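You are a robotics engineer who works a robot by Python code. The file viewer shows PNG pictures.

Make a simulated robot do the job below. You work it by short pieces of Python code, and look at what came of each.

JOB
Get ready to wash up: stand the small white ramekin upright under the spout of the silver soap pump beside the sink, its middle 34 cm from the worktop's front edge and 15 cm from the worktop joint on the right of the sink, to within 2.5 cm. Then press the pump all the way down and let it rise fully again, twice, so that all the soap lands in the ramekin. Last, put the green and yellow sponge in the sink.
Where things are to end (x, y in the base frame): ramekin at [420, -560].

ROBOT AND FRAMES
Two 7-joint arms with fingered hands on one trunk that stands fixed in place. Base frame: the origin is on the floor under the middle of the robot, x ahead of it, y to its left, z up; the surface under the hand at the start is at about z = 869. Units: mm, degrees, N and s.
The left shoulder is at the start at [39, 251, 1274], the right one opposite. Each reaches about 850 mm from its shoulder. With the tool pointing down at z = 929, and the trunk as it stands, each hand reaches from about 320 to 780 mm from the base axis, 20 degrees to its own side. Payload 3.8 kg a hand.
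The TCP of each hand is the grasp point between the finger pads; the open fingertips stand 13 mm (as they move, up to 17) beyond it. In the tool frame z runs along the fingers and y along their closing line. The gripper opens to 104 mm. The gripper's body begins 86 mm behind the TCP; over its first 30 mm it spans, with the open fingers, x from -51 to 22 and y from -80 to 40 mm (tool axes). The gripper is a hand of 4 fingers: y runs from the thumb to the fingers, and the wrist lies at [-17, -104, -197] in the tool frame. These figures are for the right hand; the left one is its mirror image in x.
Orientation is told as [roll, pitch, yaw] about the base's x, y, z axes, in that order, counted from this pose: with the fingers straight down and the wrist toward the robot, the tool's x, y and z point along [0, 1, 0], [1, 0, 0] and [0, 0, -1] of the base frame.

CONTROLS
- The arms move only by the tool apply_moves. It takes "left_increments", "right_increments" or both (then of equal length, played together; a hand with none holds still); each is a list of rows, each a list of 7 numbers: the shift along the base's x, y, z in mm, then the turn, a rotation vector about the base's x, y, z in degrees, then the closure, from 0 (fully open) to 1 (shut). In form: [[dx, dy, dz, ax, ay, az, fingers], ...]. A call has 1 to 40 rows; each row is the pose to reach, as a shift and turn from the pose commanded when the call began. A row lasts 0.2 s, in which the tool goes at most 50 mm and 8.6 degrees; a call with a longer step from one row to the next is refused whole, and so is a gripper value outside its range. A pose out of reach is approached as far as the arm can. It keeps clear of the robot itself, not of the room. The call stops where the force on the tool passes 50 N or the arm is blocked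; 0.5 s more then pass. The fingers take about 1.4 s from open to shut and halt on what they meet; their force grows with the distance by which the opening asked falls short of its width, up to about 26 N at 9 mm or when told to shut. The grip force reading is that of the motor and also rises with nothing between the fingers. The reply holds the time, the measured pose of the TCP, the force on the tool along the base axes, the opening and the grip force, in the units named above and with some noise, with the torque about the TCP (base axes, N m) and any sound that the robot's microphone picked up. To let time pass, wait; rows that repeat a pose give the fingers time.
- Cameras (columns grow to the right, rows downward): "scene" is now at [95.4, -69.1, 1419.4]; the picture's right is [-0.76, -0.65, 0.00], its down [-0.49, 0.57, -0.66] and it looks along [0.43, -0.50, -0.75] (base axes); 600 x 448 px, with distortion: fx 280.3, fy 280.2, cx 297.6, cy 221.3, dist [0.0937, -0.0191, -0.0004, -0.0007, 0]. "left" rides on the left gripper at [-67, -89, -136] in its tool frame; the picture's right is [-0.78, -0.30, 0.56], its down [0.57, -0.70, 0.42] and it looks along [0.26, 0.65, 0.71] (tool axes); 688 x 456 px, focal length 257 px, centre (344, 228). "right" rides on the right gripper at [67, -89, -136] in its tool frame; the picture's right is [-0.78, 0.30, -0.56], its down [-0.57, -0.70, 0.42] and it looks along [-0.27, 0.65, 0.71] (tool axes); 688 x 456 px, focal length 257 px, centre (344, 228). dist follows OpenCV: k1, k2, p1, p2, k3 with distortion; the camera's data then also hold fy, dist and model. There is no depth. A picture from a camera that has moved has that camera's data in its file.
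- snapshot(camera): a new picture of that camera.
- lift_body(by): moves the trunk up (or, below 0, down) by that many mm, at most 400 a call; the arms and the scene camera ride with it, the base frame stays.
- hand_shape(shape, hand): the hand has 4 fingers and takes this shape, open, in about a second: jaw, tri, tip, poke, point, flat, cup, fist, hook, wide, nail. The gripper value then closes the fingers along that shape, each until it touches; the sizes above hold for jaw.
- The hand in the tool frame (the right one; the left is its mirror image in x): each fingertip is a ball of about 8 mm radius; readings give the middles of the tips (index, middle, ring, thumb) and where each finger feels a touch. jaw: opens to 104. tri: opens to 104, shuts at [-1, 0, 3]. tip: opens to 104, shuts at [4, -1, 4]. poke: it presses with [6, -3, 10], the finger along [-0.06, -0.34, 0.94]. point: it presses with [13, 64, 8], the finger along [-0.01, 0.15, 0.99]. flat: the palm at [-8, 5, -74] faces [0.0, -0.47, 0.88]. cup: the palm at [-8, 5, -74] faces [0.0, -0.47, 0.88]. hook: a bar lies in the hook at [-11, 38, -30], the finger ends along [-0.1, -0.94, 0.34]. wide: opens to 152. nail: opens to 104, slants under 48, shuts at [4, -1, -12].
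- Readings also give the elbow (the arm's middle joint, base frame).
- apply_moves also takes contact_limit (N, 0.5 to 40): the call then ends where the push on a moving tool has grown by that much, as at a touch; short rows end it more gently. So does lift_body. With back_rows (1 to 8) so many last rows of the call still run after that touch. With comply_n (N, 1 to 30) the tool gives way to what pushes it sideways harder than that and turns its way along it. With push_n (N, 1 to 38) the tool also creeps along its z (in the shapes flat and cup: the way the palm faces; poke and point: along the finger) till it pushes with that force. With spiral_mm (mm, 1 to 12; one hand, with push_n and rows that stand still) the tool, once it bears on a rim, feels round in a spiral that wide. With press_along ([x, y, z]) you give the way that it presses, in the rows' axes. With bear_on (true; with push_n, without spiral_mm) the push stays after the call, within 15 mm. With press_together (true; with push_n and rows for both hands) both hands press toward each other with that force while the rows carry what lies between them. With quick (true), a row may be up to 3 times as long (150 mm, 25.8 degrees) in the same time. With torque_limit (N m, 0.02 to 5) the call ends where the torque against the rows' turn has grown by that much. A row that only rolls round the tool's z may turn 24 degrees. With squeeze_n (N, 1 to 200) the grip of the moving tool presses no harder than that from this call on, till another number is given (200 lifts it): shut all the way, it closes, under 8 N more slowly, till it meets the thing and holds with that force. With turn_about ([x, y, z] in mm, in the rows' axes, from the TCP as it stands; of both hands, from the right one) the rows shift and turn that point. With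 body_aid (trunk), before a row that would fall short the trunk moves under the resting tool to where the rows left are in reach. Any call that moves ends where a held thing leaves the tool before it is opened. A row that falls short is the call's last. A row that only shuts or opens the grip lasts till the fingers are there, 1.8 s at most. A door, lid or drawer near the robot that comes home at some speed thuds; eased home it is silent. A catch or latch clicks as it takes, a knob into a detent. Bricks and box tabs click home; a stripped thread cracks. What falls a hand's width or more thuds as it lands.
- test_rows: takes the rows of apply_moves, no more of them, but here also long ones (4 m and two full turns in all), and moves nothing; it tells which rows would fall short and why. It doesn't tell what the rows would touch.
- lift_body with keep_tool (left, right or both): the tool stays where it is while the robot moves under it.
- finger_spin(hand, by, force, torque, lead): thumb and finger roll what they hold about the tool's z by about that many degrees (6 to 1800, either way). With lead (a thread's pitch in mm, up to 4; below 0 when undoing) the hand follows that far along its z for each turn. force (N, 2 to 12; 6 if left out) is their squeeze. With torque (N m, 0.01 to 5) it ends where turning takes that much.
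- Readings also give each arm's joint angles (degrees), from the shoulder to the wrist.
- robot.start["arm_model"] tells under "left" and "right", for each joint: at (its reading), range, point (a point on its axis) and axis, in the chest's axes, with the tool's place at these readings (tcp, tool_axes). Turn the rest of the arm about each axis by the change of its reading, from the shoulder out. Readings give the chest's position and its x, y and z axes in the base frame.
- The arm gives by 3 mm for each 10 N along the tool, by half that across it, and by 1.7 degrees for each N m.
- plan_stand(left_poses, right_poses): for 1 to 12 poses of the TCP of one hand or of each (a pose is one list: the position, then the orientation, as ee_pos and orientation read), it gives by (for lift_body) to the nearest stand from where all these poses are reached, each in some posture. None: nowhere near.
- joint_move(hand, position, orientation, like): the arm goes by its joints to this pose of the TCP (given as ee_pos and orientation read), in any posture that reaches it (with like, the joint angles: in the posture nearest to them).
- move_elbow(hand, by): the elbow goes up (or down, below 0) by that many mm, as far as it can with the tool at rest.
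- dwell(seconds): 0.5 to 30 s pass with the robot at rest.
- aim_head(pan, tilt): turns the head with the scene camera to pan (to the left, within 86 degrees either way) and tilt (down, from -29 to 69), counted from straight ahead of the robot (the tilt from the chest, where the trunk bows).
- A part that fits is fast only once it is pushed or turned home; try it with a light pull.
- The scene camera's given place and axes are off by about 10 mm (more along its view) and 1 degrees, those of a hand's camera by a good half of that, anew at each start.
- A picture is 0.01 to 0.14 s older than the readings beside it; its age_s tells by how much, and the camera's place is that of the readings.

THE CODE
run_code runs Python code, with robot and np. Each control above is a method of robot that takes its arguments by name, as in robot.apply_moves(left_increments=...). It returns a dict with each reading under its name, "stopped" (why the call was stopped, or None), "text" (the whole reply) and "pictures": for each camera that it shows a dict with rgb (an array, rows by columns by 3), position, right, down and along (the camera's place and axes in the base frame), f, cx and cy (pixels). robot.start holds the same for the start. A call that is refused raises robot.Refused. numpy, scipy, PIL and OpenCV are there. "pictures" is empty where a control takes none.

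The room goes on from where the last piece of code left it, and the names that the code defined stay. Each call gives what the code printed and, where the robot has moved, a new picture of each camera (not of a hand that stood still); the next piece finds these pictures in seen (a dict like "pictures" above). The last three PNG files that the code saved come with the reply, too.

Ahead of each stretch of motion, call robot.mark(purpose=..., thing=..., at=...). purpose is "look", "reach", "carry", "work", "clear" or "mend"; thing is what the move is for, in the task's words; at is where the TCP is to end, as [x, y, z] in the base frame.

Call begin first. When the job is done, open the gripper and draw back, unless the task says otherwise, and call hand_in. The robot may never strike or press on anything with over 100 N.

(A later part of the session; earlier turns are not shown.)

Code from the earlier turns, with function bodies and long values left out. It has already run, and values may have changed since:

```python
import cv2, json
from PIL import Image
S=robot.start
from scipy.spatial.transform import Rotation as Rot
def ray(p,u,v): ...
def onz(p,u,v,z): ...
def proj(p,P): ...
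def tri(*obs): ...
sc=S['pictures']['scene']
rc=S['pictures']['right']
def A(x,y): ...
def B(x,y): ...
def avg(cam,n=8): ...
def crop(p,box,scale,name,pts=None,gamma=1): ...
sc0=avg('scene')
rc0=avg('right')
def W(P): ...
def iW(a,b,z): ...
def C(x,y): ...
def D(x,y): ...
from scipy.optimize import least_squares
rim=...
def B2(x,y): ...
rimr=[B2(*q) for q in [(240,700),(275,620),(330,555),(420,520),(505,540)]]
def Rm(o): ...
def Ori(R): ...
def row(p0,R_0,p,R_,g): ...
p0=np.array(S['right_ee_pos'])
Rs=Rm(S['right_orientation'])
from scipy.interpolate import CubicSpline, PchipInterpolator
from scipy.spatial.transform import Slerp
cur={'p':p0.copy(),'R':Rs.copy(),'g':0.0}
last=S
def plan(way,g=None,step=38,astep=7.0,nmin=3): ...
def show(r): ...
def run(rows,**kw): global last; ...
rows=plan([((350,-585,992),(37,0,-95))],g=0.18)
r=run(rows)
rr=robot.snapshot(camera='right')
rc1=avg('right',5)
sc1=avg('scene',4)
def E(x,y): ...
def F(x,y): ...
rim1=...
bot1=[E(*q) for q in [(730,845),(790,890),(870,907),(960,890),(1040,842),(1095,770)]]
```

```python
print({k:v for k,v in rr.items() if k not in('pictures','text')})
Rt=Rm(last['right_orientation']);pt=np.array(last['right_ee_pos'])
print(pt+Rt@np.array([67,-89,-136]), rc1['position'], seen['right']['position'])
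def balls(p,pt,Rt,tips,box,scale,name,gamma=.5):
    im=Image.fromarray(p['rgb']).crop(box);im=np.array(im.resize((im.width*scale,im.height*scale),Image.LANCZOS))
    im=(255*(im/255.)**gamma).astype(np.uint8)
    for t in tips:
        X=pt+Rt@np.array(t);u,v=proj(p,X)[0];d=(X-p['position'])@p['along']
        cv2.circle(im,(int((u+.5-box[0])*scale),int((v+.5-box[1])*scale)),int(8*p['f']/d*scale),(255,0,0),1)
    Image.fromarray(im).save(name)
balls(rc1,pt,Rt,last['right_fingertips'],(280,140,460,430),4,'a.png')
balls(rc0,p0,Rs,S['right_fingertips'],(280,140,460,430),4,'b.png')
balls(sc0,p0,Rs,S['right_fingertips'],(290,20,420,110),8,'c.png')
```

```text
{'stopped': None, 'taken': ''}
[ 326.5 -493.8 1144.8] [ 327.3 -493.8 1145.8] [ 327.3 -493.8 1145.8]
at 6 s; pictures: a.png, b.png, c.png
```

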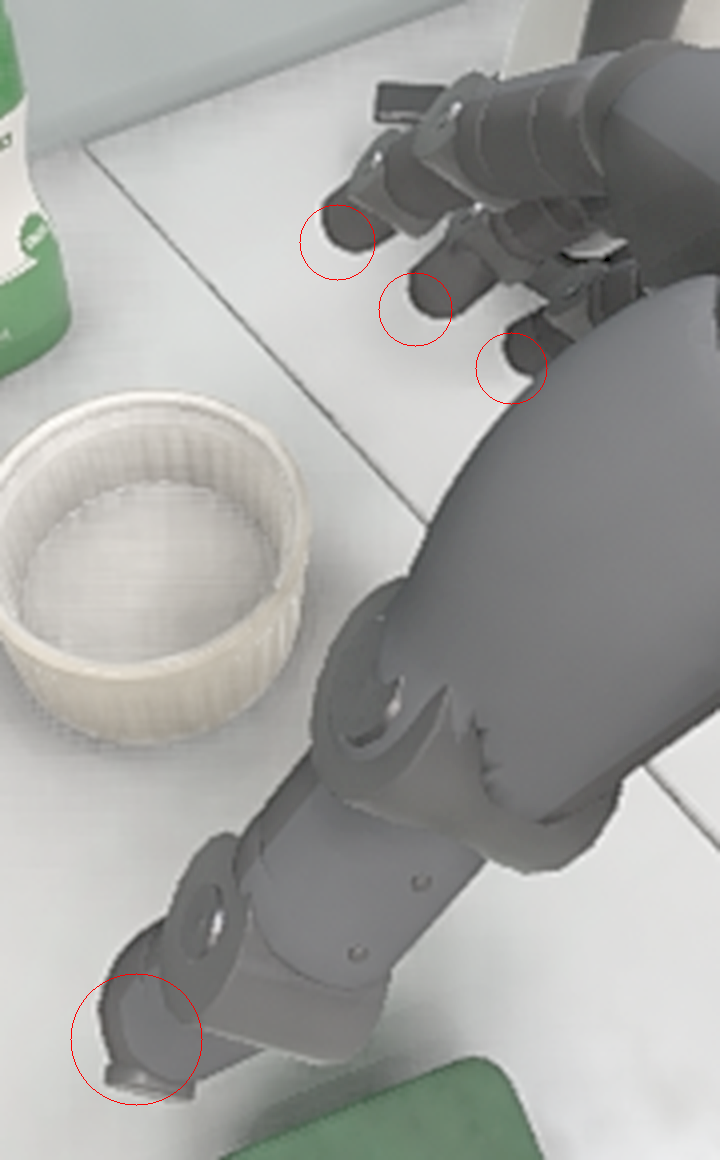

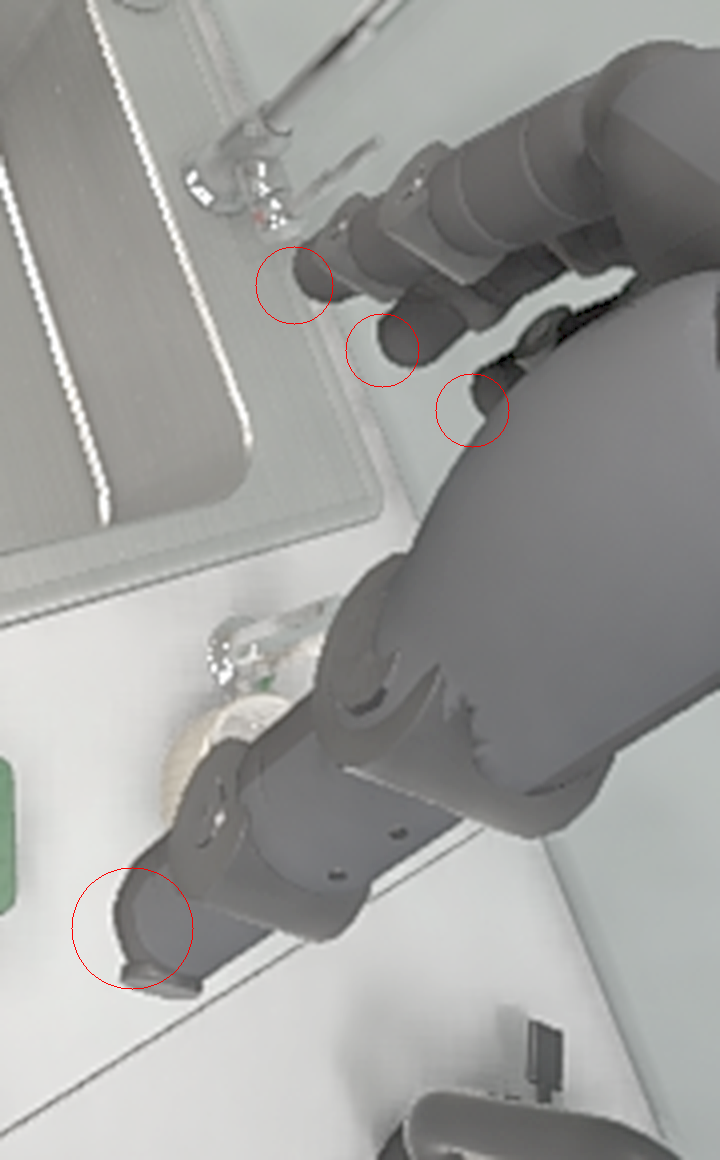

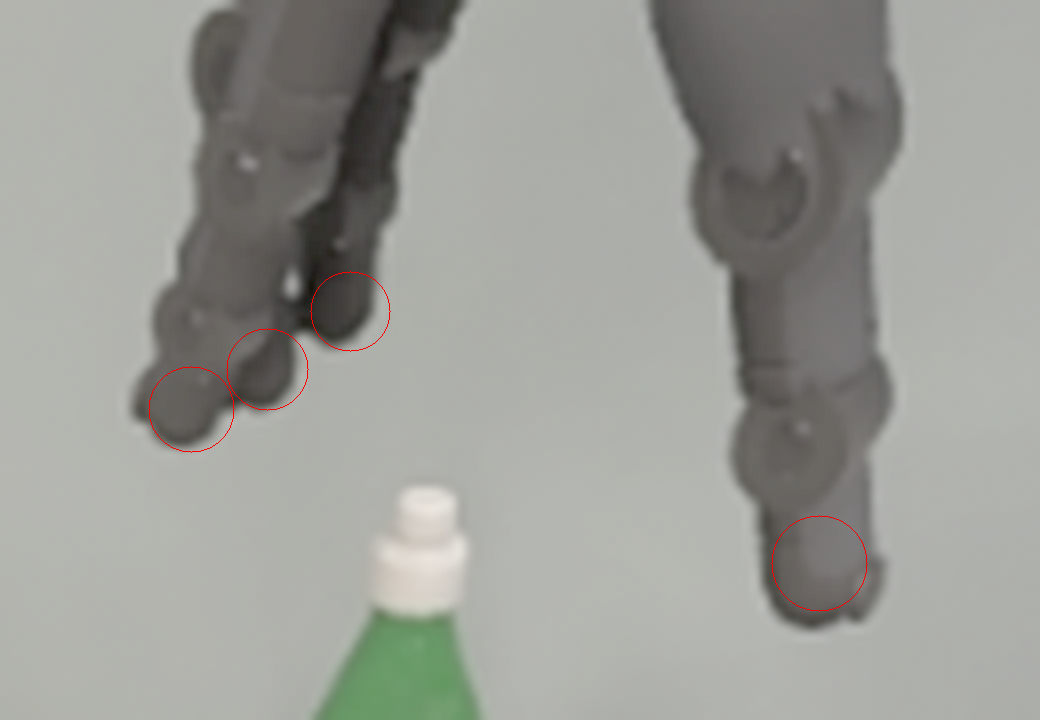

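```python
def fix(p,c):
    q=dict(p);M=np.stack([p['right'],p['down'],p['along']],1)
    U,_,Vt=np.linalg.svd(M);M=U@Vt
    q['position']=p['position']+M@c[:3]
    M=M@Rot.from_rotvec(c[3:6],degrees=True).as_matrix()
    q['right'],q['down'],q['along']=M.T
    return q
def G(x,y): return (280+x/4-.5,140+y/4-.5)
def H(x,y): return (290+x/8-.5,20+y/8-.5)
views={'s':(sc,0),'r0':(rc,1),'r1':(rc1,1)}
known=[] # view, X, uv, sigma
tp1=[pt+Rt@np.array(t) for t in last['right_fingertips']];tp0=[p0+Rs@np.array(t) for t in S['right_fingertips']]
for X,uv,s in zip(tp1,[(354,218),(442,286),(535,345),(160,1020)],[1.2,1.2,1.5,3]): known.append(('r1',X,G(*uv),s))
for X,uv,s in zip(tp0,[(326,268),(412,334),(502,388),(168,920)],[1.2,1.2,1.5,3]): known.append(('r0',X,G(*uv),s))
for X,uv,s in zip(tp0,[(180,408),(257,370),(337,308),(812,578)],[1,1,1,1.5]): known.append(('s',X,H(*uv),s))
feats={ # name: (obs, z or None)
 'base':([('s',C(238,712)),('r0',B(700,265)),('r1',E(505,700))],872),
 'head':([('s',C(272,210)),('r1',E(218,170))],None),
 'spout':([('s',C(325,550)),('r1',E(466,778))],None),
 'bottle':([('s',A(380,130)),('r1',(213,43))],None),
 'jend':([('s',A(455,470)),('r1',(302,177))],869),
 'sp1':([('s',A(305,885)),('r0',B(412,396)),('r1',(329,432))],None),
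 'sp2':([('s',A(458,905)),('r0',B(420,588)),('r1',(405,404))],None),
 'sp3':([('s',A(445,1085)),('r0',B(138,636))],None),
 'sp4':([('s',A(277,1060)),('r0',B(145,420))],None),
 'k1':([('s',(53,292)),('r0',(131,80))],871),
 'k2':([('s',(312,272)),('r0',(168,326))],871),
 'k3':([('s',(296,145)),('r0',(376,268)),('r1',(181,233))],871),
 'switch':([('s',D(215,412)),('r0',B(1082,735)),('r1',(379,164))],None),
}
jl=[('s',A(*q)) for q in [(455,470),(600,860),(750,1255)]]+[('r0',B(*q)) for q in [(195,998),(600,742),(1000,488)]]+[('r1',q) for q in [E(790,12),E(1255,535),F(0,568),F(180,778)]]
rims=[('s',q) for q in rim]+[('r0',q) for q in rimr]+[('r1',q) for q in rim1]
names=list(feats)
X0=[tri(*[(views[v][0],*uv) for v,uv in feats[n][0]])[0] for n in names]
def unpack(x):
    cs=[x[:6],x[6:12]];V={k:fix(p,cs[i]) for k,(p,i) in views.items()}
    return cs,V,x[12:16],x[16:19],x[19:].reshape(-1,3)
def res(x):
    cs,V,ram,(jb,js,zt),X=unpack(x);r=[]
    r+=list(cs[0]/[6,6,10,.7,.7,.7])+list(cs[1]/[4,4,5,.5,.5,.5])+[(zt-869)/1.5]
    for v,P,uv,s in known: r+=list((proj(V[v],P)[0]-uv)/s)
    for n,P in zip(names,X):
        for v,uv in feats[n][0]: r+=list((proj(V[v],P)[0]-uv)/1.2)
        if feats[n][1]: r.append((P[2]-feats[n][1]-(zt-869))/2)
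    r+=list((X[0,:2]-X[1,:2])/1.)
    for v,uv in jl:
        w=W(onz(V[v],*uv,zt));r.append((w[1]-jb-js*(w[0]-700))/1.5)
    for v,uv in rims:
        P=onz(V[v],*uv,ram[2]);r.append((np.hypot(*(P[:2]-ram[:2]))-ram[3])/2)
    return np.array(r)
f=least_squares(res,np.r_[np.zeros(12),400,-633,914,46,249,0,869,np.ravel(X0)],loss='soft_l1')
cs,V,ram,j,X=unpack(f.x)
np.set_printoptions(precision=2)
print(cs,'ram',ram,'joint',j,'rms',np.sqrt((f.fun**2).mean()))
for n,P in zip(names,X): print(n,P,W(P))
print('jug tip',tri((V['s'],*D(280,748)),(V['r1'],*F(205,420))))
for z in (970,990,1010): print(z,onz(V['s'],*D(330,620),z),onz(V['s'],*D(415,625),z))
print('front',W([onz(V['s'],*q,869) for q in [(0,346),(200,324),(320,313),(400,307)]]),W([onz(V['r0'],*q,869) for q in [(65,10),(80,250),(93,450)]]))
```

```text
[array([-1.69, -8.98,  3.21, -0.82,  0.61,  0.  ]), array([-4.01,  3.11,  1.16, -0.34, -0.33, -0.05])] ram [ 399.13 -633.69  913.13   45.41] joint [249.96  -0.   868.83] rms 0.5303848046368813
base [ 473.21 -615.27  871.76] [769.67 100.45 871.76]
head [ 472.93 -615.64 1010.35] [ 769.73  100.91 1010.35]
spout [ 411.53 -551.91  989.81] [681.26  99.27 989.81]
bottle [ 499.79 -728.55 1090.87] [ 868.57  161.76 1090.87]
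jend [ 492.14 -844.68  868.87] [945.27 249.28 868.87]
sp1 [ 351.92 -505.75  898.16] [606.47 108.77 898.16]
sp2 [ 297.68 -534.91  901.86] [588.73 167.75 901.86]
sp3 [ 251.89 -457.52  895.43] [501.63 145.41 895.43]
sp4 [ 306.1  -423.93  897.3 ] [516.21  83.32 897.3 ]
k1 [652.6   29.86 870.27] [ 440.34 -482.57  870.27]
k2 [ 280.95 -340.17  870.93] [439.2   41.87 870.93]
k3 [ 620.12 -681.28  870.82] [920.22  43.25 870.82]
switch [ 356.6  -828.87  921.72] [838.25 333.95 921.72]
jug tip (array([ 173.5, -576.9,  897.8]), [0.7, 0.7])
970 [ 185.29 -613.44  970.  ] [ 148.18 -639.68  970.  ]
990 [ 181.63 -589.65  990.  ] [ 146.16 -614.73  990.  ]
1010 [ 177.98 -565.85 1010.  ] [ 144.15 -589.78 1010.  ]
front [[ 342.36 -522.03  869.  ]
 [ 345.   -186.75  869.  ]
 [ 346.82   48.16  869.  ]
 [ 348.57  211.81  869.  ]] [[ 349.04 -642.95  869.  ]
 [ 347.03 -104.38  869.  ]
 [ 346.46  162.49  869.  ]]
at 6 s; pictures: none, as the robot has not moved
```

```python
CS,CR=cs
rows=plan([((378,-628,945),(38,0,-95)),((401,-634,903),(39,0,-95))],step=22)
print(len(rows),robot.test_rows(right_increments=rows)['text'])
robot.mark(purpose='reach',thing='small white ramekin',at=[401,-634,903])
r=run(rows);show(r)
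```

```text
8 every row is in reach
right fingertips at the last pose, as now bent (base frame): [[401.0, -703.0, 917.0], [383.0, -703.0, 900.0], [361.0, -700.0, 887.0], [403.0, -563.0, 908.0]]
stopped None
time 7.6
right_ee_pos [399.8, -633.2, 904.4]
right_orientation [38.8, -0.2, -95.2]
right_wrist_force [0.2, 0.1, 0.3]
right_wrist_torque [0.0, 0.0, -0.02]
right_gripper_width 126.6
right_grip_force 0.0
right_fingertips [[12.3, 68.6, -4.2], [-11.3, 70.3, -1.6], [-36.7, 70.7, -5.0], [-0.7, -71.1, -4.0]]
right_joint angles [-8.3, 23.2, 32.5, 106.5, -1.9, -63.7, 88.8]
right_elbow [7.3, -390.5, 986.8]
chest position [22.2, -3.1, 1275.4]
[("right joints allow a turn about the tool's z of", [200.0, -350.0])]
at 8 s; pictures: scene, right
```

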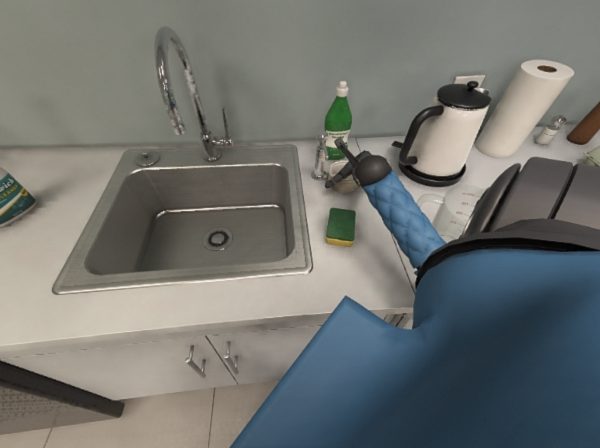

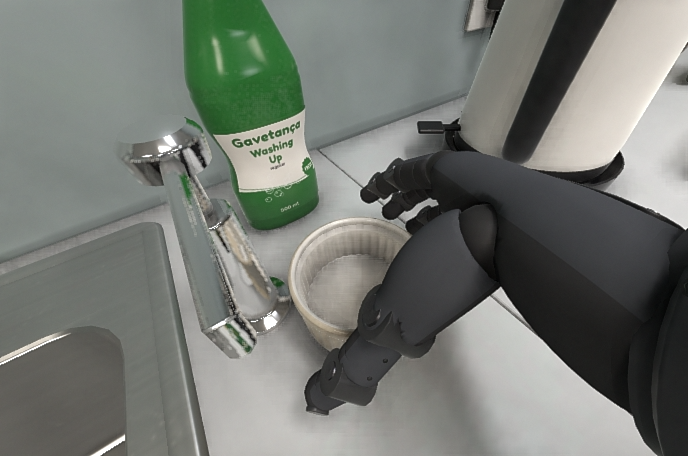

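```python
rc2=avg('right',4);v2=fix(rc2,CR)
circ=lambda c,r,z,n=40:np.array([[c[0]+r*np.cos(a),c[1]+r*np.sin(a),z] for a in np.linspace(0,2*np.pi,n)])
crop(v2,(100,100,440,420),3,'a.png',pts=np.r_[circ(ram,ram[3],ram[2]),circ(X[1],18,1010),circ(X[0],26,872),[X[2]]])
crop(v2,(100,100,300,380),4,'b.png')
print(v2['position'])
```

```text
[ 380.27 -539.23 1049.62]
at 8 s; pictures: a.png, b.png
```

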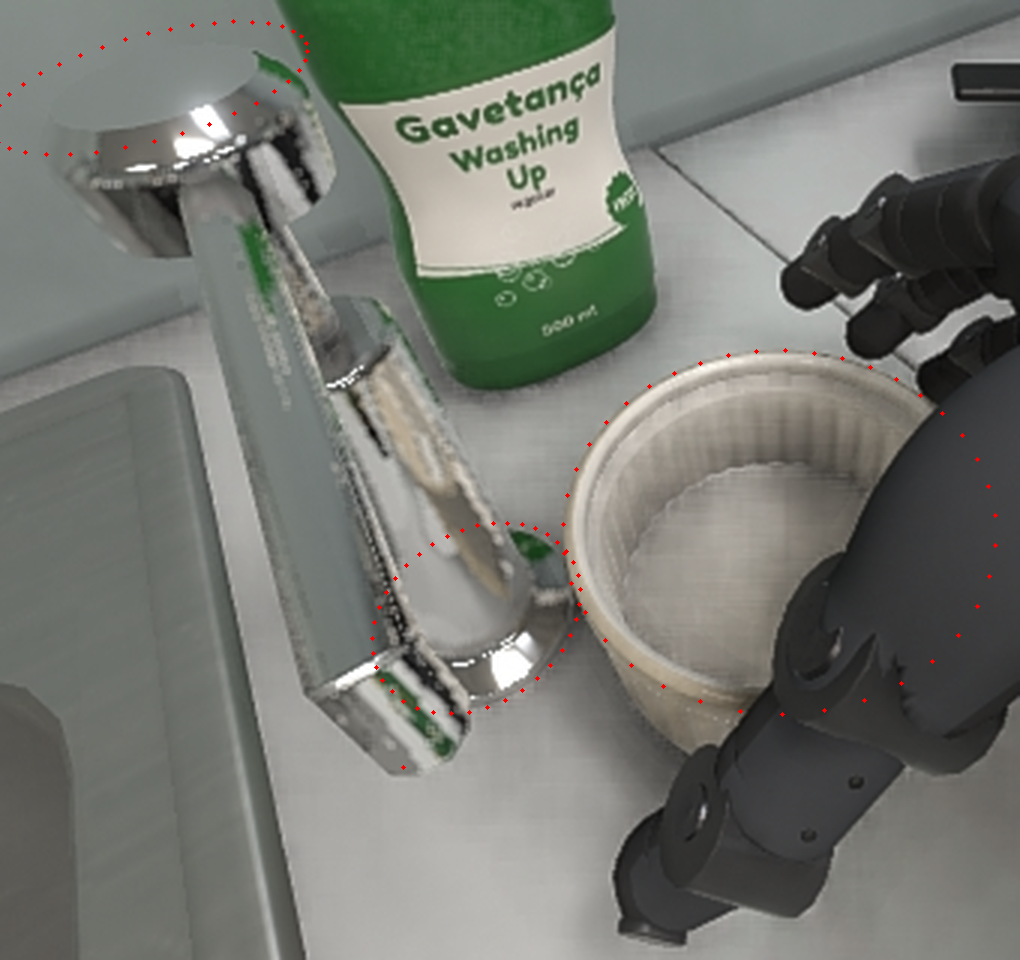

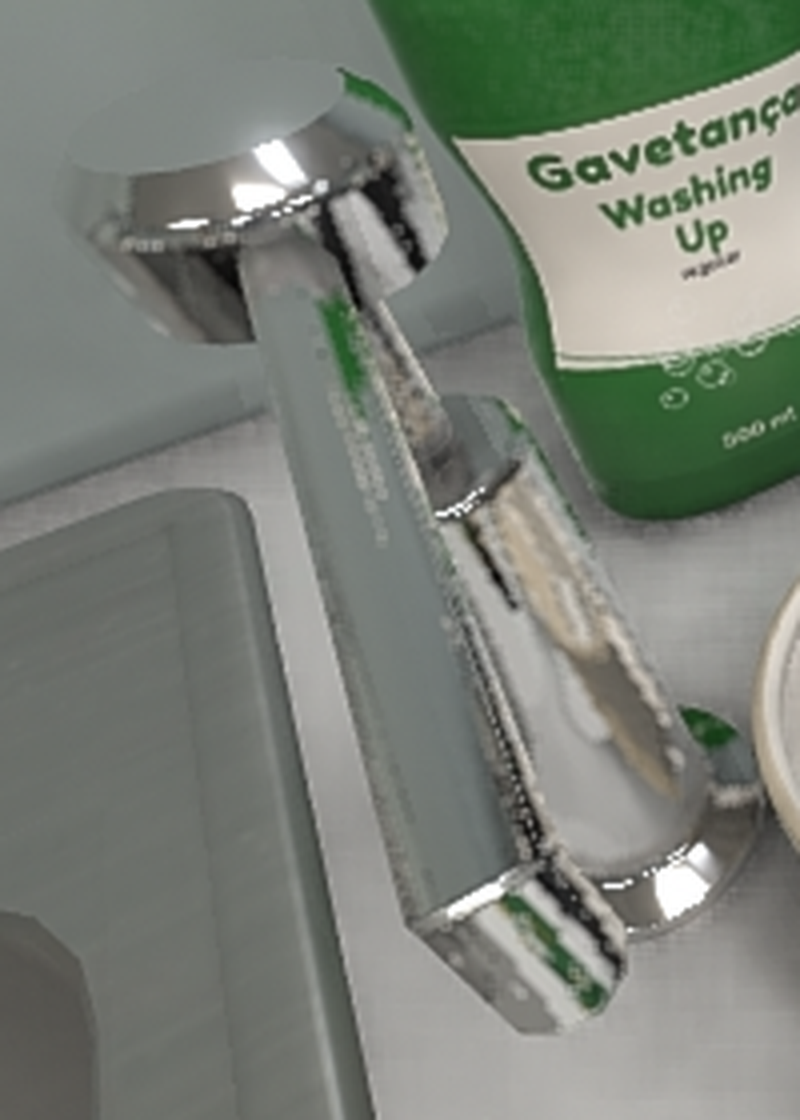

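```python
def I(x,y): return (100+x/4-.5,100+y/4-.5)
v1=V['r1']
print('head',tri((v1,*E(213,165)),(v2,*I(205,113)),(V['s'],*C(272,210))))
print('spout front edge',tri((v1,*E(432,707)),(v2,*I(470,897))),'tip',tri((v1,*E(468,783)),(v2,*I(580,1025))))
r=run([[0,0,0,0,0,0,1.0]],squeeze_n=14);show(r);print(r['text'])
```

```text
head (array([ 476.3, -618.2, 1008.2]), [0.5, 0.5, 0.1])
spout front edge (array([ 414.9, -555.7,  996.9]), [0.2, 0.2]) tip (array([ 412.1, -553. ,  985.8]), [1.0, 1.0])
stopped None
time 10.0
right_ee_pos [399.8, -633.3, 904.7]
right_orientation [38.7, -0.1, -95.3]
right_wrist_force [-0.2, -0.7, 2.2]
right_wrist_torque [0.09, 0.03, 0.03]
right_gripper_width 86.1
right_grip_force 13.7
right_fingertips [[11.1, 49.8, 4.3], [-10.6, 49.8, 4.2], [-32.7, 45.2, -0.8], [0.1, -51.8, 4.0]]
right_joint angles [-8.2, 23.3, 32.5, 106.5, -1.8, -63.9, 88.8]
right_elbow [5.7, -393.6, 982.7]
chest position [22.2, -2.9, 1275.5]
[('left_mean force', [-0.11, -0.09, -0.14]), ('right_mean force', [-0.04, 0.06, 0.28]), ('right_touch', [[11.1, 43.8, -3.9], [-10.1, 44.0, 3.4], None, [-0.1, -41.8, -12.8]]), ("right joints allow a turn about the tool's z of", [200.0, -350.0])]
time: 10.0
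left_ee_pos: [495.0, -64.5, 1429.9]
left_orientation: [0.0, 0.1, 0.1]
left_wrist_force: [0.2, -0.2, -0.4]
left_mean force: [-0.11, -0.09, -0.14]
left_wrist_torque: [-0.02, 0.0, 0.0]
left_gripper_width: 103.4
left_grip_force: 0.0
left_shape: jaw
left_fingertips: [[-12.1, 58.6, 2.7], [11.3, 60.2, 3.5], [35.8, 60.2, -0.5], [0.0, -60.1, 1.3]]
left_joint angles: [119.3, -11.7, -50.3, 54.4, 54.2, -115.5, 54.0]
left_elbow: [308.9, 163.7, 1428.8]
right_ee_pos: [399.8, -633.3, 904.7]
right_orientation: [38.7, -0.1, -95.3]
right_wrist_force: [-0.2, -0.7, 2.2]
right_mean force: [-0.04, 0.06, 0.28]
right_wrist_torque: [0.09, 0.03, 0.03]
right_gripper_width: 86.1
right_grip_force: 13.7
right_shape: wide
right_fingertips: [[11.1, 49.8, 4.3], [-10.6, 49.8, 4.2], [-32.7, 45.2, -0.8], [0.1, -51.8, 4.0]]
right_touch: [[11.1, 43.8, -3.9], [-10.1, 44.0, 3.4], -, [-0.1, -41.8, -12.8]]
right_joint angles: [-8.2, 23.3, 32.5, 106.5, -1.8, -63.9, 88.8]
right_elbow: [5.7, -393.6, 982.7]
right joints allow a turn about the tool's z of: [200.0, -350.0]
trunk travel left (down, up): [-425.0, 331.0]
chest position: [22.2, -2.9, 1275.5]
chest axes: [[0.9986, 0.0001, -0.0525], [0.0, 1.0, 0.0015], [0.0525, -0.0015, 0.9986]]
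head pan, tilt: [-49.2, 48.8]
at 10 s; pictures: scene, right
```

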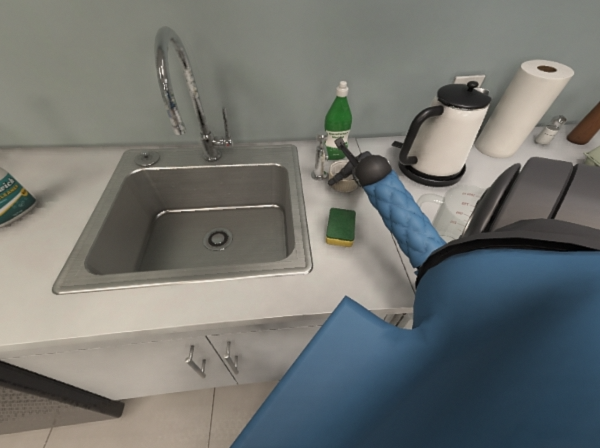

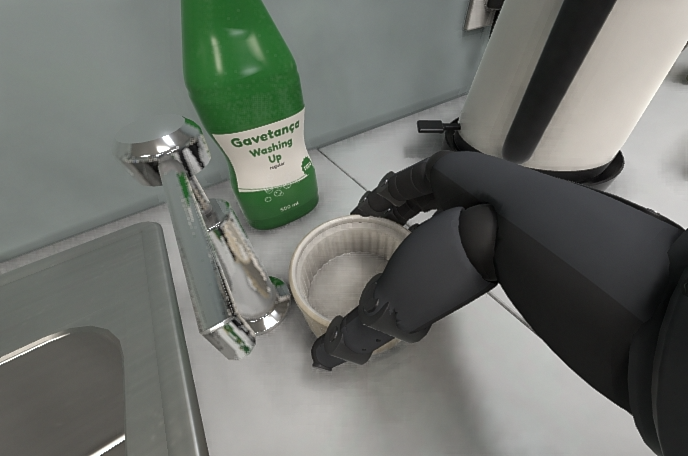

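```python
rows=plan([((398,-627,911),(39,0,-95)),((399,-590,912),(39,0,-97)),((418.5,-557.5,909),(39,0,-100))],step=14)
print(len(rows),robot.test_rows(right_increments=rows)['text'])
robot.mark(purpose='carry',thing='small white ramekin',at=[418,-557,903])
r=run(rows);show(r)
```

```text
9 every row is in reach
right fingertips at the last pose, as now bent (base frame): [[419.0, -607.0, 915.0], [402.0, -605.0, 901.0], [383.0, -597.0, 891.0], [428.0, -506.0, 908.0]]
stopped None
time 12.2
right_ee_pos [415.8, -558.7, 911.4]
right_orientation [38.7, -0.2, -99.9]
right_wrist_force [-0.5, 0.8, -1.6]
right_wrist_torque [0.0, -0.05, 0.06]
right_gripper_width 85.3
right_grip_force 14.4
right_fingertips [[10.9, 48.0, 4.6], [-9.9, 48.9, 4.3], [-33.0, 43.6, -0.9], [0.5, -50.8, 4.6]]
right_joint angles [-4.7, 15.0, 23.8, 115.3, -16.9, -74.5, 95.4]
right_elbow [25.7, -346.1, 964.3]
chest position [22.6, -2.9, 1274.8]
[('right_touch', [[10.8, 44.1, -3.1], [-9.9, 44.6, 4.1], None, [-1.0, -42.3, -13.5]]), ("right joints allow a turn about the tool's z of", [220.0, -350.0])]
at 12 s; pictures: scene, right
```

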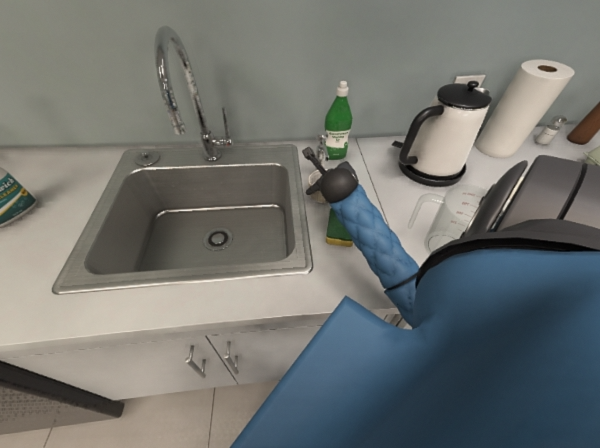

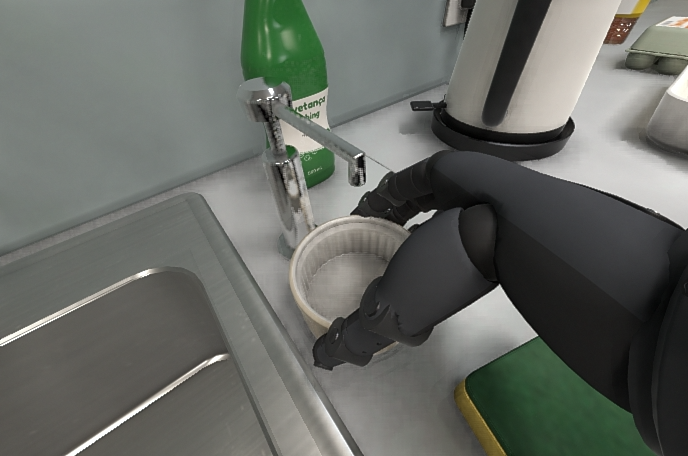

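```python
rc3=avg('right',4);v3=fix(rc3,CR)
crop(v3,(220,60,400,240),6,'b.png')
crop(v3,(200,60,480,400),3,'a.png',pts=np.r_[circ((415.5,-558.5),ram[3],ram[2]+6.7),circ((475,-617),13,1009),circ((475,-617),26,872),[[413,-554,986]]])
print(v3['position'])
```

```text
[ 401.93 -462.83 1057.22]
at 12 s; pictures: b.png, a.png
```

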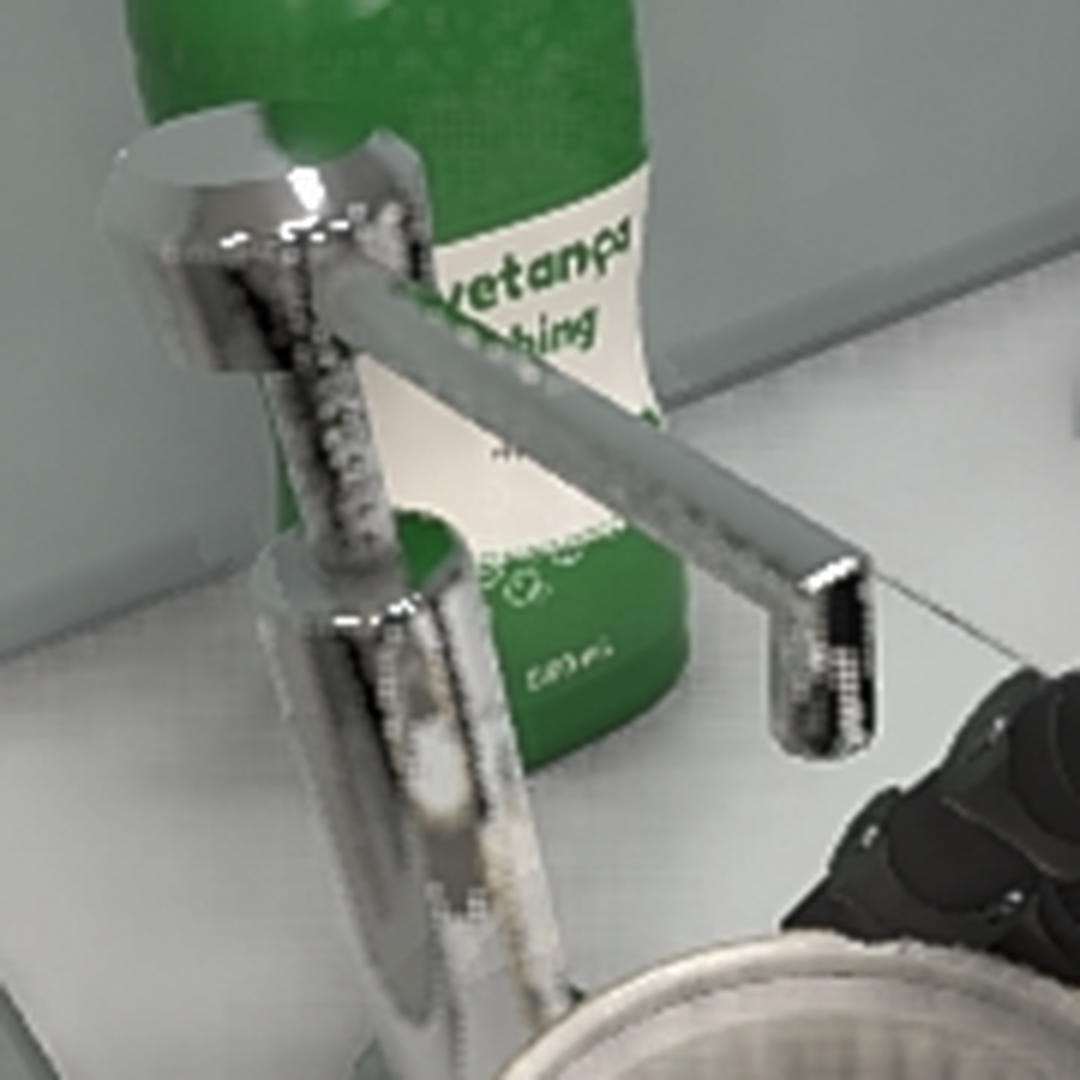

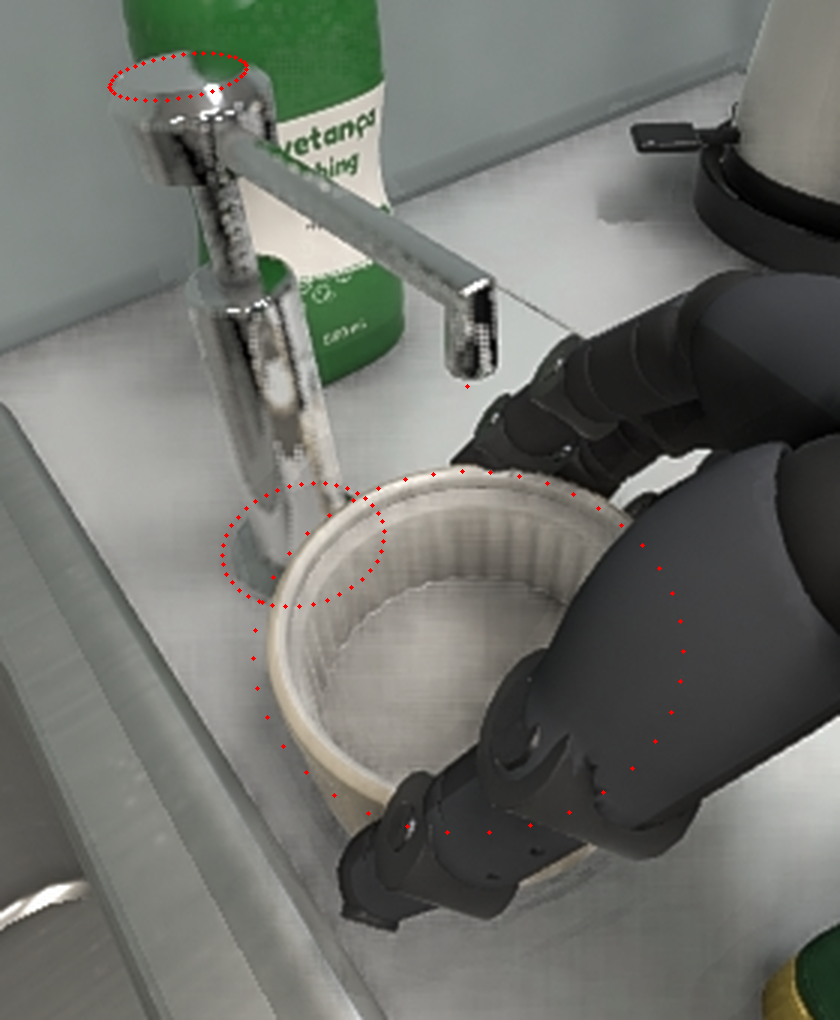

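```python
def J(x,y): return (220+x/6-.5,60+y/6-.5)
print('head',tri((v1,*E(213,165)),(v2,*I(205,113)),(v3,*J(250,142))))
print('spout edge',tri((v1,*E(432,707)),(v2,*I(470,897)),(v3,*J(832,575))))
print('nozzle',tri((v2,*I(565,985)),(v3,*J(825,728))))
print('body top front',tri((v2,*I(470,513)),(v3,*J(385,612))))
for z in range(955,995,5): print(z,proj(v3,[[475-9,-617+14,z]])[0].round(1)*6-np.array([220,60])*6, proj(v3,[[475-5,-617+17.5,z]])[0].round(1)*6-np.array([220,60])*6)
rows=[[2.5,.5,-1.5,0,0,0,1],[4.5,1,-3.5,0,0,0,1],[5,1,-5.5,0,0,0,1],[5,1,-7,0,0,0,1],[5,1,-8.5,0,0,0,1],[5,1,-10,0,0,0,1],[5,1,-11,0,0,0,1]]
robot.mark(purpose='carry',thing='small white ramekin',at=[421,-558,904])
r=run(rows,contact_limit=3);show(r)
```

```text
head (array([ 473.6, -616.2, 1010. ]), [0.7, 0.9, 0.4])
spout edge (array([ 411.5, -553.6, 1002.7]), [0.5, 0.5, 0.1])
nozzle (array([ 411.8, -554.4,  989.4]), [0.5, 0.5])
body top front (array([ 469.8, -614.1,  958.6]), [1.7, 1.7])
955 [403.2 702.6] [360.6 719.4]
960 [393.6 666. ] [349.8 682.8]
965 [383.4 627. ] [339.  644.4]
970 [373.2 587.4] [327.6 604.2]
975 [362.4 545.4] [315.6 561.6]
980 [351.  501.6] [303.  517.8]
985 [339.  455.4] [289.8 471.6]
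990 [327.  407.4] [276.  423.6]
stopped stopped in row 6 (right hand): the force on the tool changed by as much as was asked; the commanded pose now lies on the row's line, as far along as the tool got
time 14.0
right_ee_pos [422.3, -557.7, 905.1]
right_orientation [38.6, 0.0, -100.3]
right_wrist_force [-0.7, 0.5, -0.1]
right_wrist_torque [0.04, 0.05, 0.03]
right_gripper_width 84.9
right_grip_force 13.8
right_fingertips [[10.9, 48.0, 4.6], [-9.9, 48.9, 4.3], [-33.0, 43.6, -0.9], [0.5, -50.8, 4.6]]
right_joint angles [-3.5, 14.5, 23.2, 113.3, -18.1, -73.8, 96.0]
right_elbow [32.6, -341.8, 963.0]
chest position [22.5, -2.8, 1274.8]
[('right_touch', [[10.8, 43.6, -3.4], [-9.1, 42.8, 4.2], None, [0.0, -42.8, -13.4]]), ("right joints allow a turn about the tool's z of", [220.0, -350.0]), ('stopped in row 6 (right hand)', "the force on the tool changed by as much as was asked; the commanded pose now lies on the row's line, as far along as the tool got")]
at 14 s; pictures: scene, right
```

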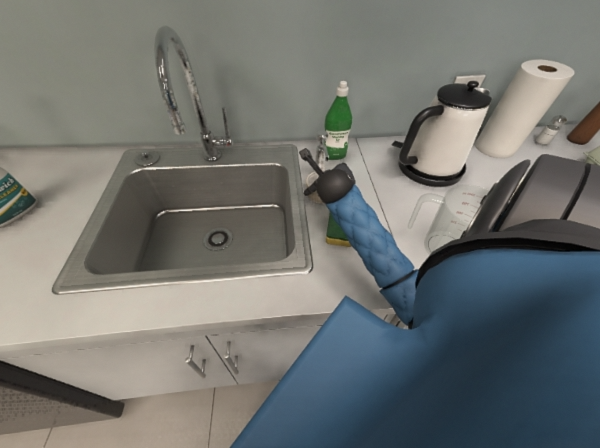

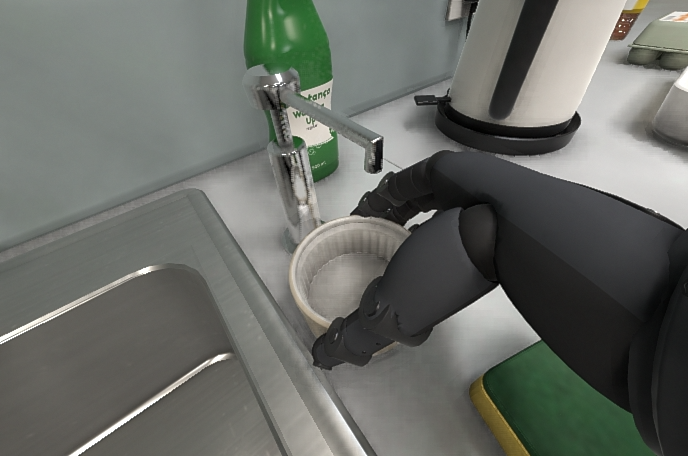

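```python
robot.mark(purpose='clear',thing='small white ramekin',at=[350,-550,1045])
r=run([[0,0,0,0,0,0,0.2]])
print(r['right_gripper_width'],r.get('right_touch'),r['right_wrist_force'])
rows=plan([(cur['p']+[-48,8,52],(38,0,-100)),((350,-550,1045),(24,-6,-78))],step=32)
print(len(rows),robot.test_rows(right_increments=rows)['text'])
r=run(rows);show(r)
```

```text
123.6 None [0.2, 0.9, 0.5]
8 every row is in reach
right fingertips at the last pose, as now bent (base frame): [[374.0, -610.0, 1059.0], [354.0, -618.0, 1048.0], [330.0, -623.0, 1040.0], [333.0, -481.0, 1041.0]]
stopped None
time 17.9
right_ee_pos [349.9, -545.9, 1044.9]
right_orientation [24.1, -6.1, -77.8]
right_wrist_force [0.1, -0.8, -1.2]
right_wrist_torque [-0.01, 0.03, 0.0]
right_gripper_width 123.6
right_grip_force 0.0
right_fingertips [[13.1, 67.2, -3.3], [-10.7, 69.4, -1.2], [-36.3, 68.0, -4.5], [-0.8, -68.7, -4.4]]
right_joint angles [-10.6, 32.5, 38.0, 137.8, 11.9, -99.2, 69.7]
right_elbow [0.1, -437.7, 1013.7]
chest position [22.1, -2.9, 1274.5]
[("right joints allow a turn about the tool's z of", [20.0, -270.0])]
at 18 s; pictures: scene, right
```

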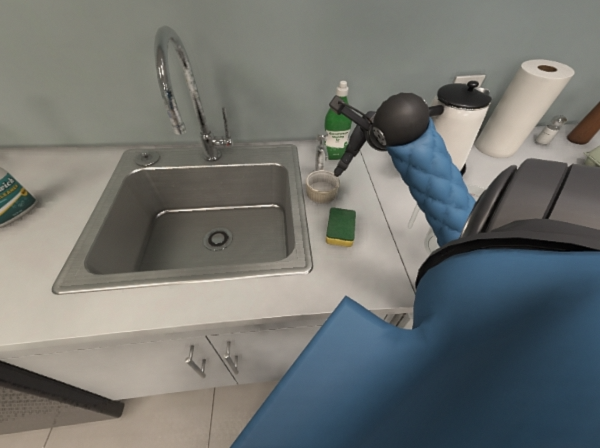

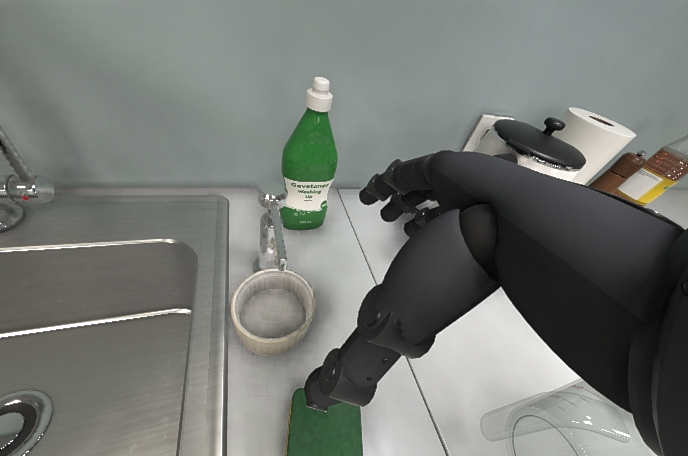

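```python
rc4=avg('right',4);v4=fix(rc4,CR);sc4=avg('scene',4);s4=fix(sc4,CS)
PH=np.array([473.8,-616.2,1010])
pts=np.r_[circ((418.5,-558.5),ram[3],ram[2]),circ(PH,13,1010),[[412,-554,989],[412,-554,872]]]
crop(v4,(210,170,350,370),5,'a.png',pts=pts)
crop(s4,(290,120,370,255),8,'b.png',pts=pts)
Ro=Rm((0,-20,-30));print(Ro@np.array([-.06,-.34,.94]))
for o in [(3.5,-20,-30),(-3.5,-20,-30)]: print(o,Rm(o)@np.array([-.06,-.34,.94]))
OP=(3.5,-20,-30);RP=Rm(OP)
tcp=lambda tipz:np.array([PH[0],PH[1],tipz])-RP@np.array([6,-3,10])
print(tcp(1010), 'wrist',tcp(1010)+RP@np.array([-17,-104,-197]))
rows=[row(cur['p'],cur['R'],tcp(z),RP,0) for z in (1035,980)]
print(robot.test_rows(right_increments=rows)['text'])
```

```text
[-0.03 -0.05 -1.  ]
(3.5, -20, -30) [ 0. -0. -1.]
(-3.5, -20, -30) [-0.06 -0.1  -0.99]
[ 470.09 -621.68 1020.06] wrist [ 313.03 -564.48 1168.29]
every row is in reach
right fingertips at the last pose, as now bent (base frame): [[529.0, -640.0, 1016.0], [520.0, -662.0, 1013.0], [506.0, -683.0, 1014.0], [412.0, -587.0, 970.0]]
at 18 s; pictures: scene, a.png, b.png
```

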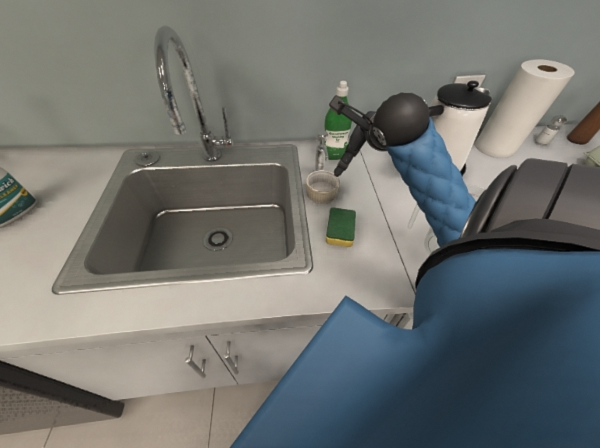

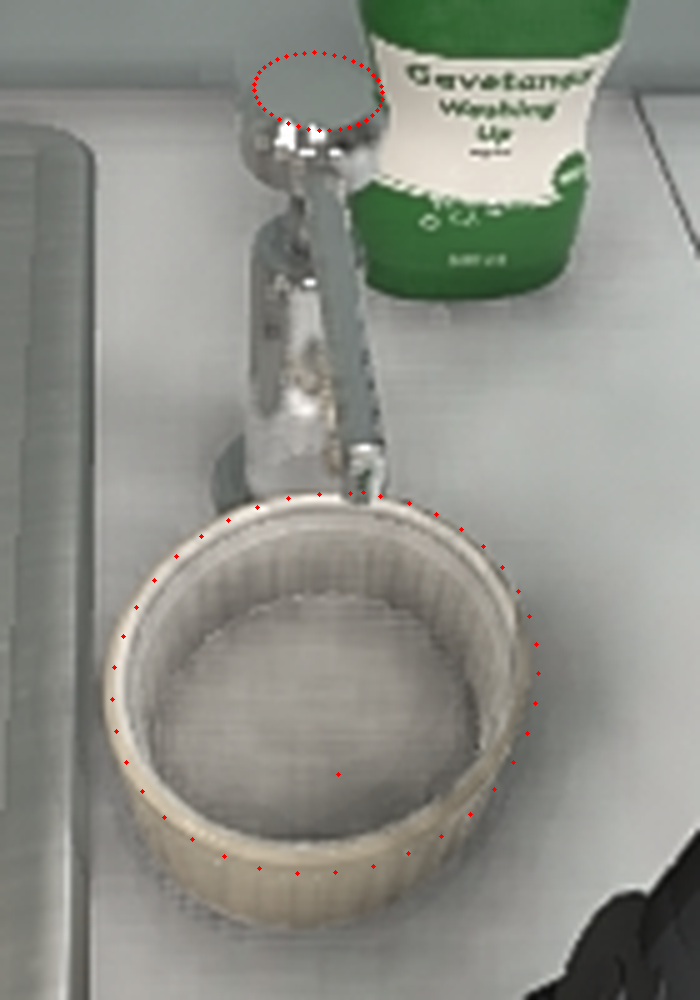

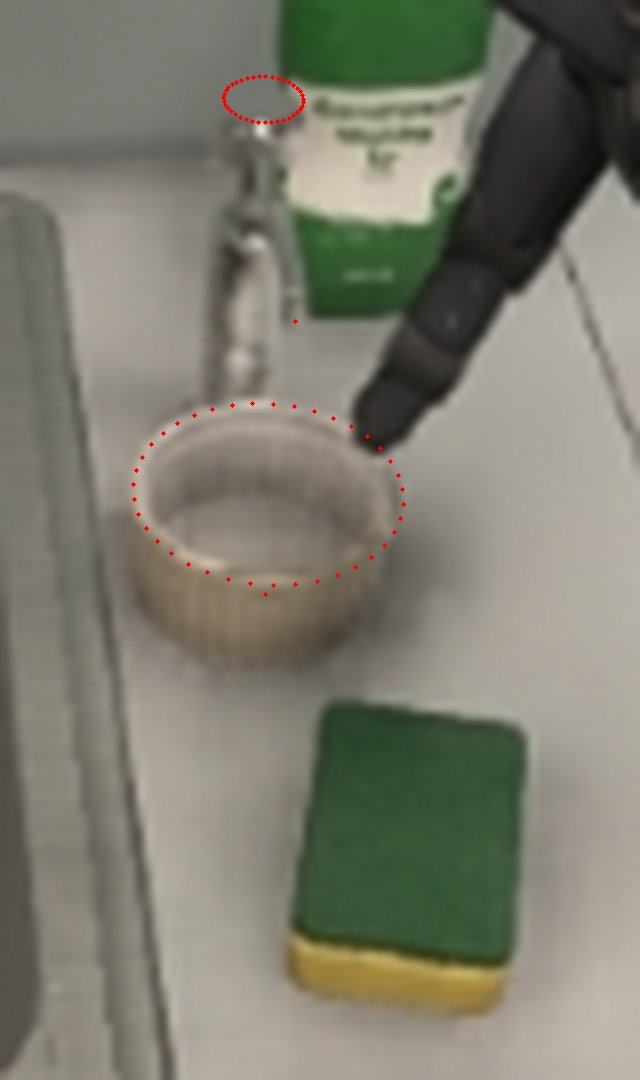

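```python
robot.mark(purpose='reach',thing='silver soap pump',at=tcp(1010).round().tolist())
r=robot.hand_shape(shape='poke',hand='right');cur['g']=0.0
print(r['right_fingertips'],r['right_ee_pos'])
rows=plan([((425,-590,1060),(11,-15,-48)),(tcp(1026),OP)],step=30)
print(len(rows),robot.test_rows(right_increments=rows)['text'])
r=run(rows);show(r)
```

```text
[[7.3, 2.7, 4.7], [-11.5, -3.3, -39.1], [-30.5, -7.3, -48.1], [10.7, -0.4, -36.0]] [349.8, -546.0, 1044.6]
10 every row is in reach
right fingertips at the last pose, as now bent (base frame): [[477.0, -616.0, 1033.0], [449.0, -624.0, 1071.0], [434.0, -638.0, 1076.0], [463.0, -606.0, 1070.0]]
stopped None
time 22.0
right_ee_pos [469.7, -620.0, 1035.8]
right_orientation [3.7, -19.9, -29.9]
right_wrist_force [0.7, -0.4, -0.3]
right_wrist_torque [0.0, 0.02, 0.0]
right_gripper_width 0.2
right_grip_force 0.1
right_fingertips [[7.5, -0.2, 3.6], [-10.6, -3.2, -45.6], [-29.4, -6.9, -53.7], [7.0, -3.3, -39.7]]
right_joint angles [-8.0, 52.9, 29.8, 106.0, 35.1, -58.9, 28.0]
right_elbow [31.7, -513.7, 1089.8]
chest position [22.0, -2.2, 1273.7]
[("right joints allow a turn about the tool's z of", [210.0, -180.0])]
at 22 s; pictures: scene, right
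```

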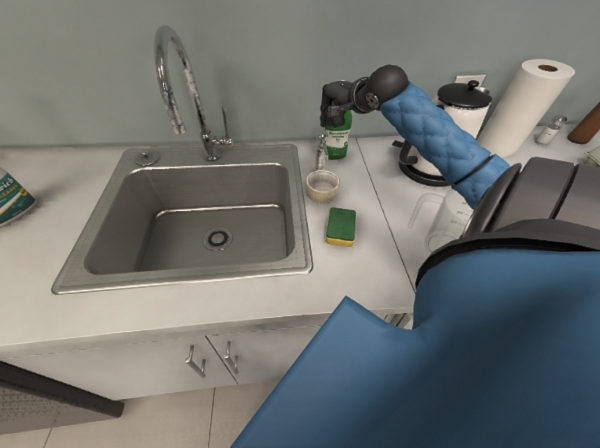

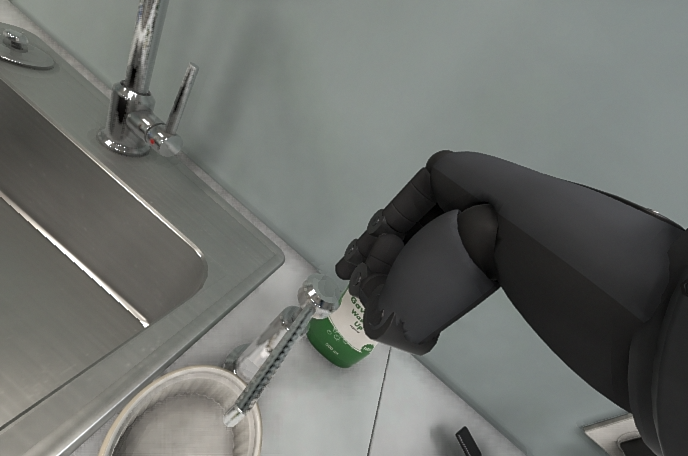

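```python
rc5=avg('right',4);v5=fix(rc5,CR);sc5=avg('scene',4);s5=fix(sc5,CS)
tip=np.array(last['right_ee_pos'])+Rm(last['right_orientation'])@np.array(last['right_fingertips'][0]);print(tip)
pts=np.r_[circ(PH,13,1010,20),[tip,[tip[0],tip[1],1010],[412,-554,989]]]
crop(v5,(200,230,400,456),5,'a.png',pts=pts,gamma=.7)
crop(s5,(290,80,370,210),8,'b.png',pts=pts)
```

```text
[ 474.3  -613.74 1032.81]
at 22 s; pictures: a.png, b.png
```

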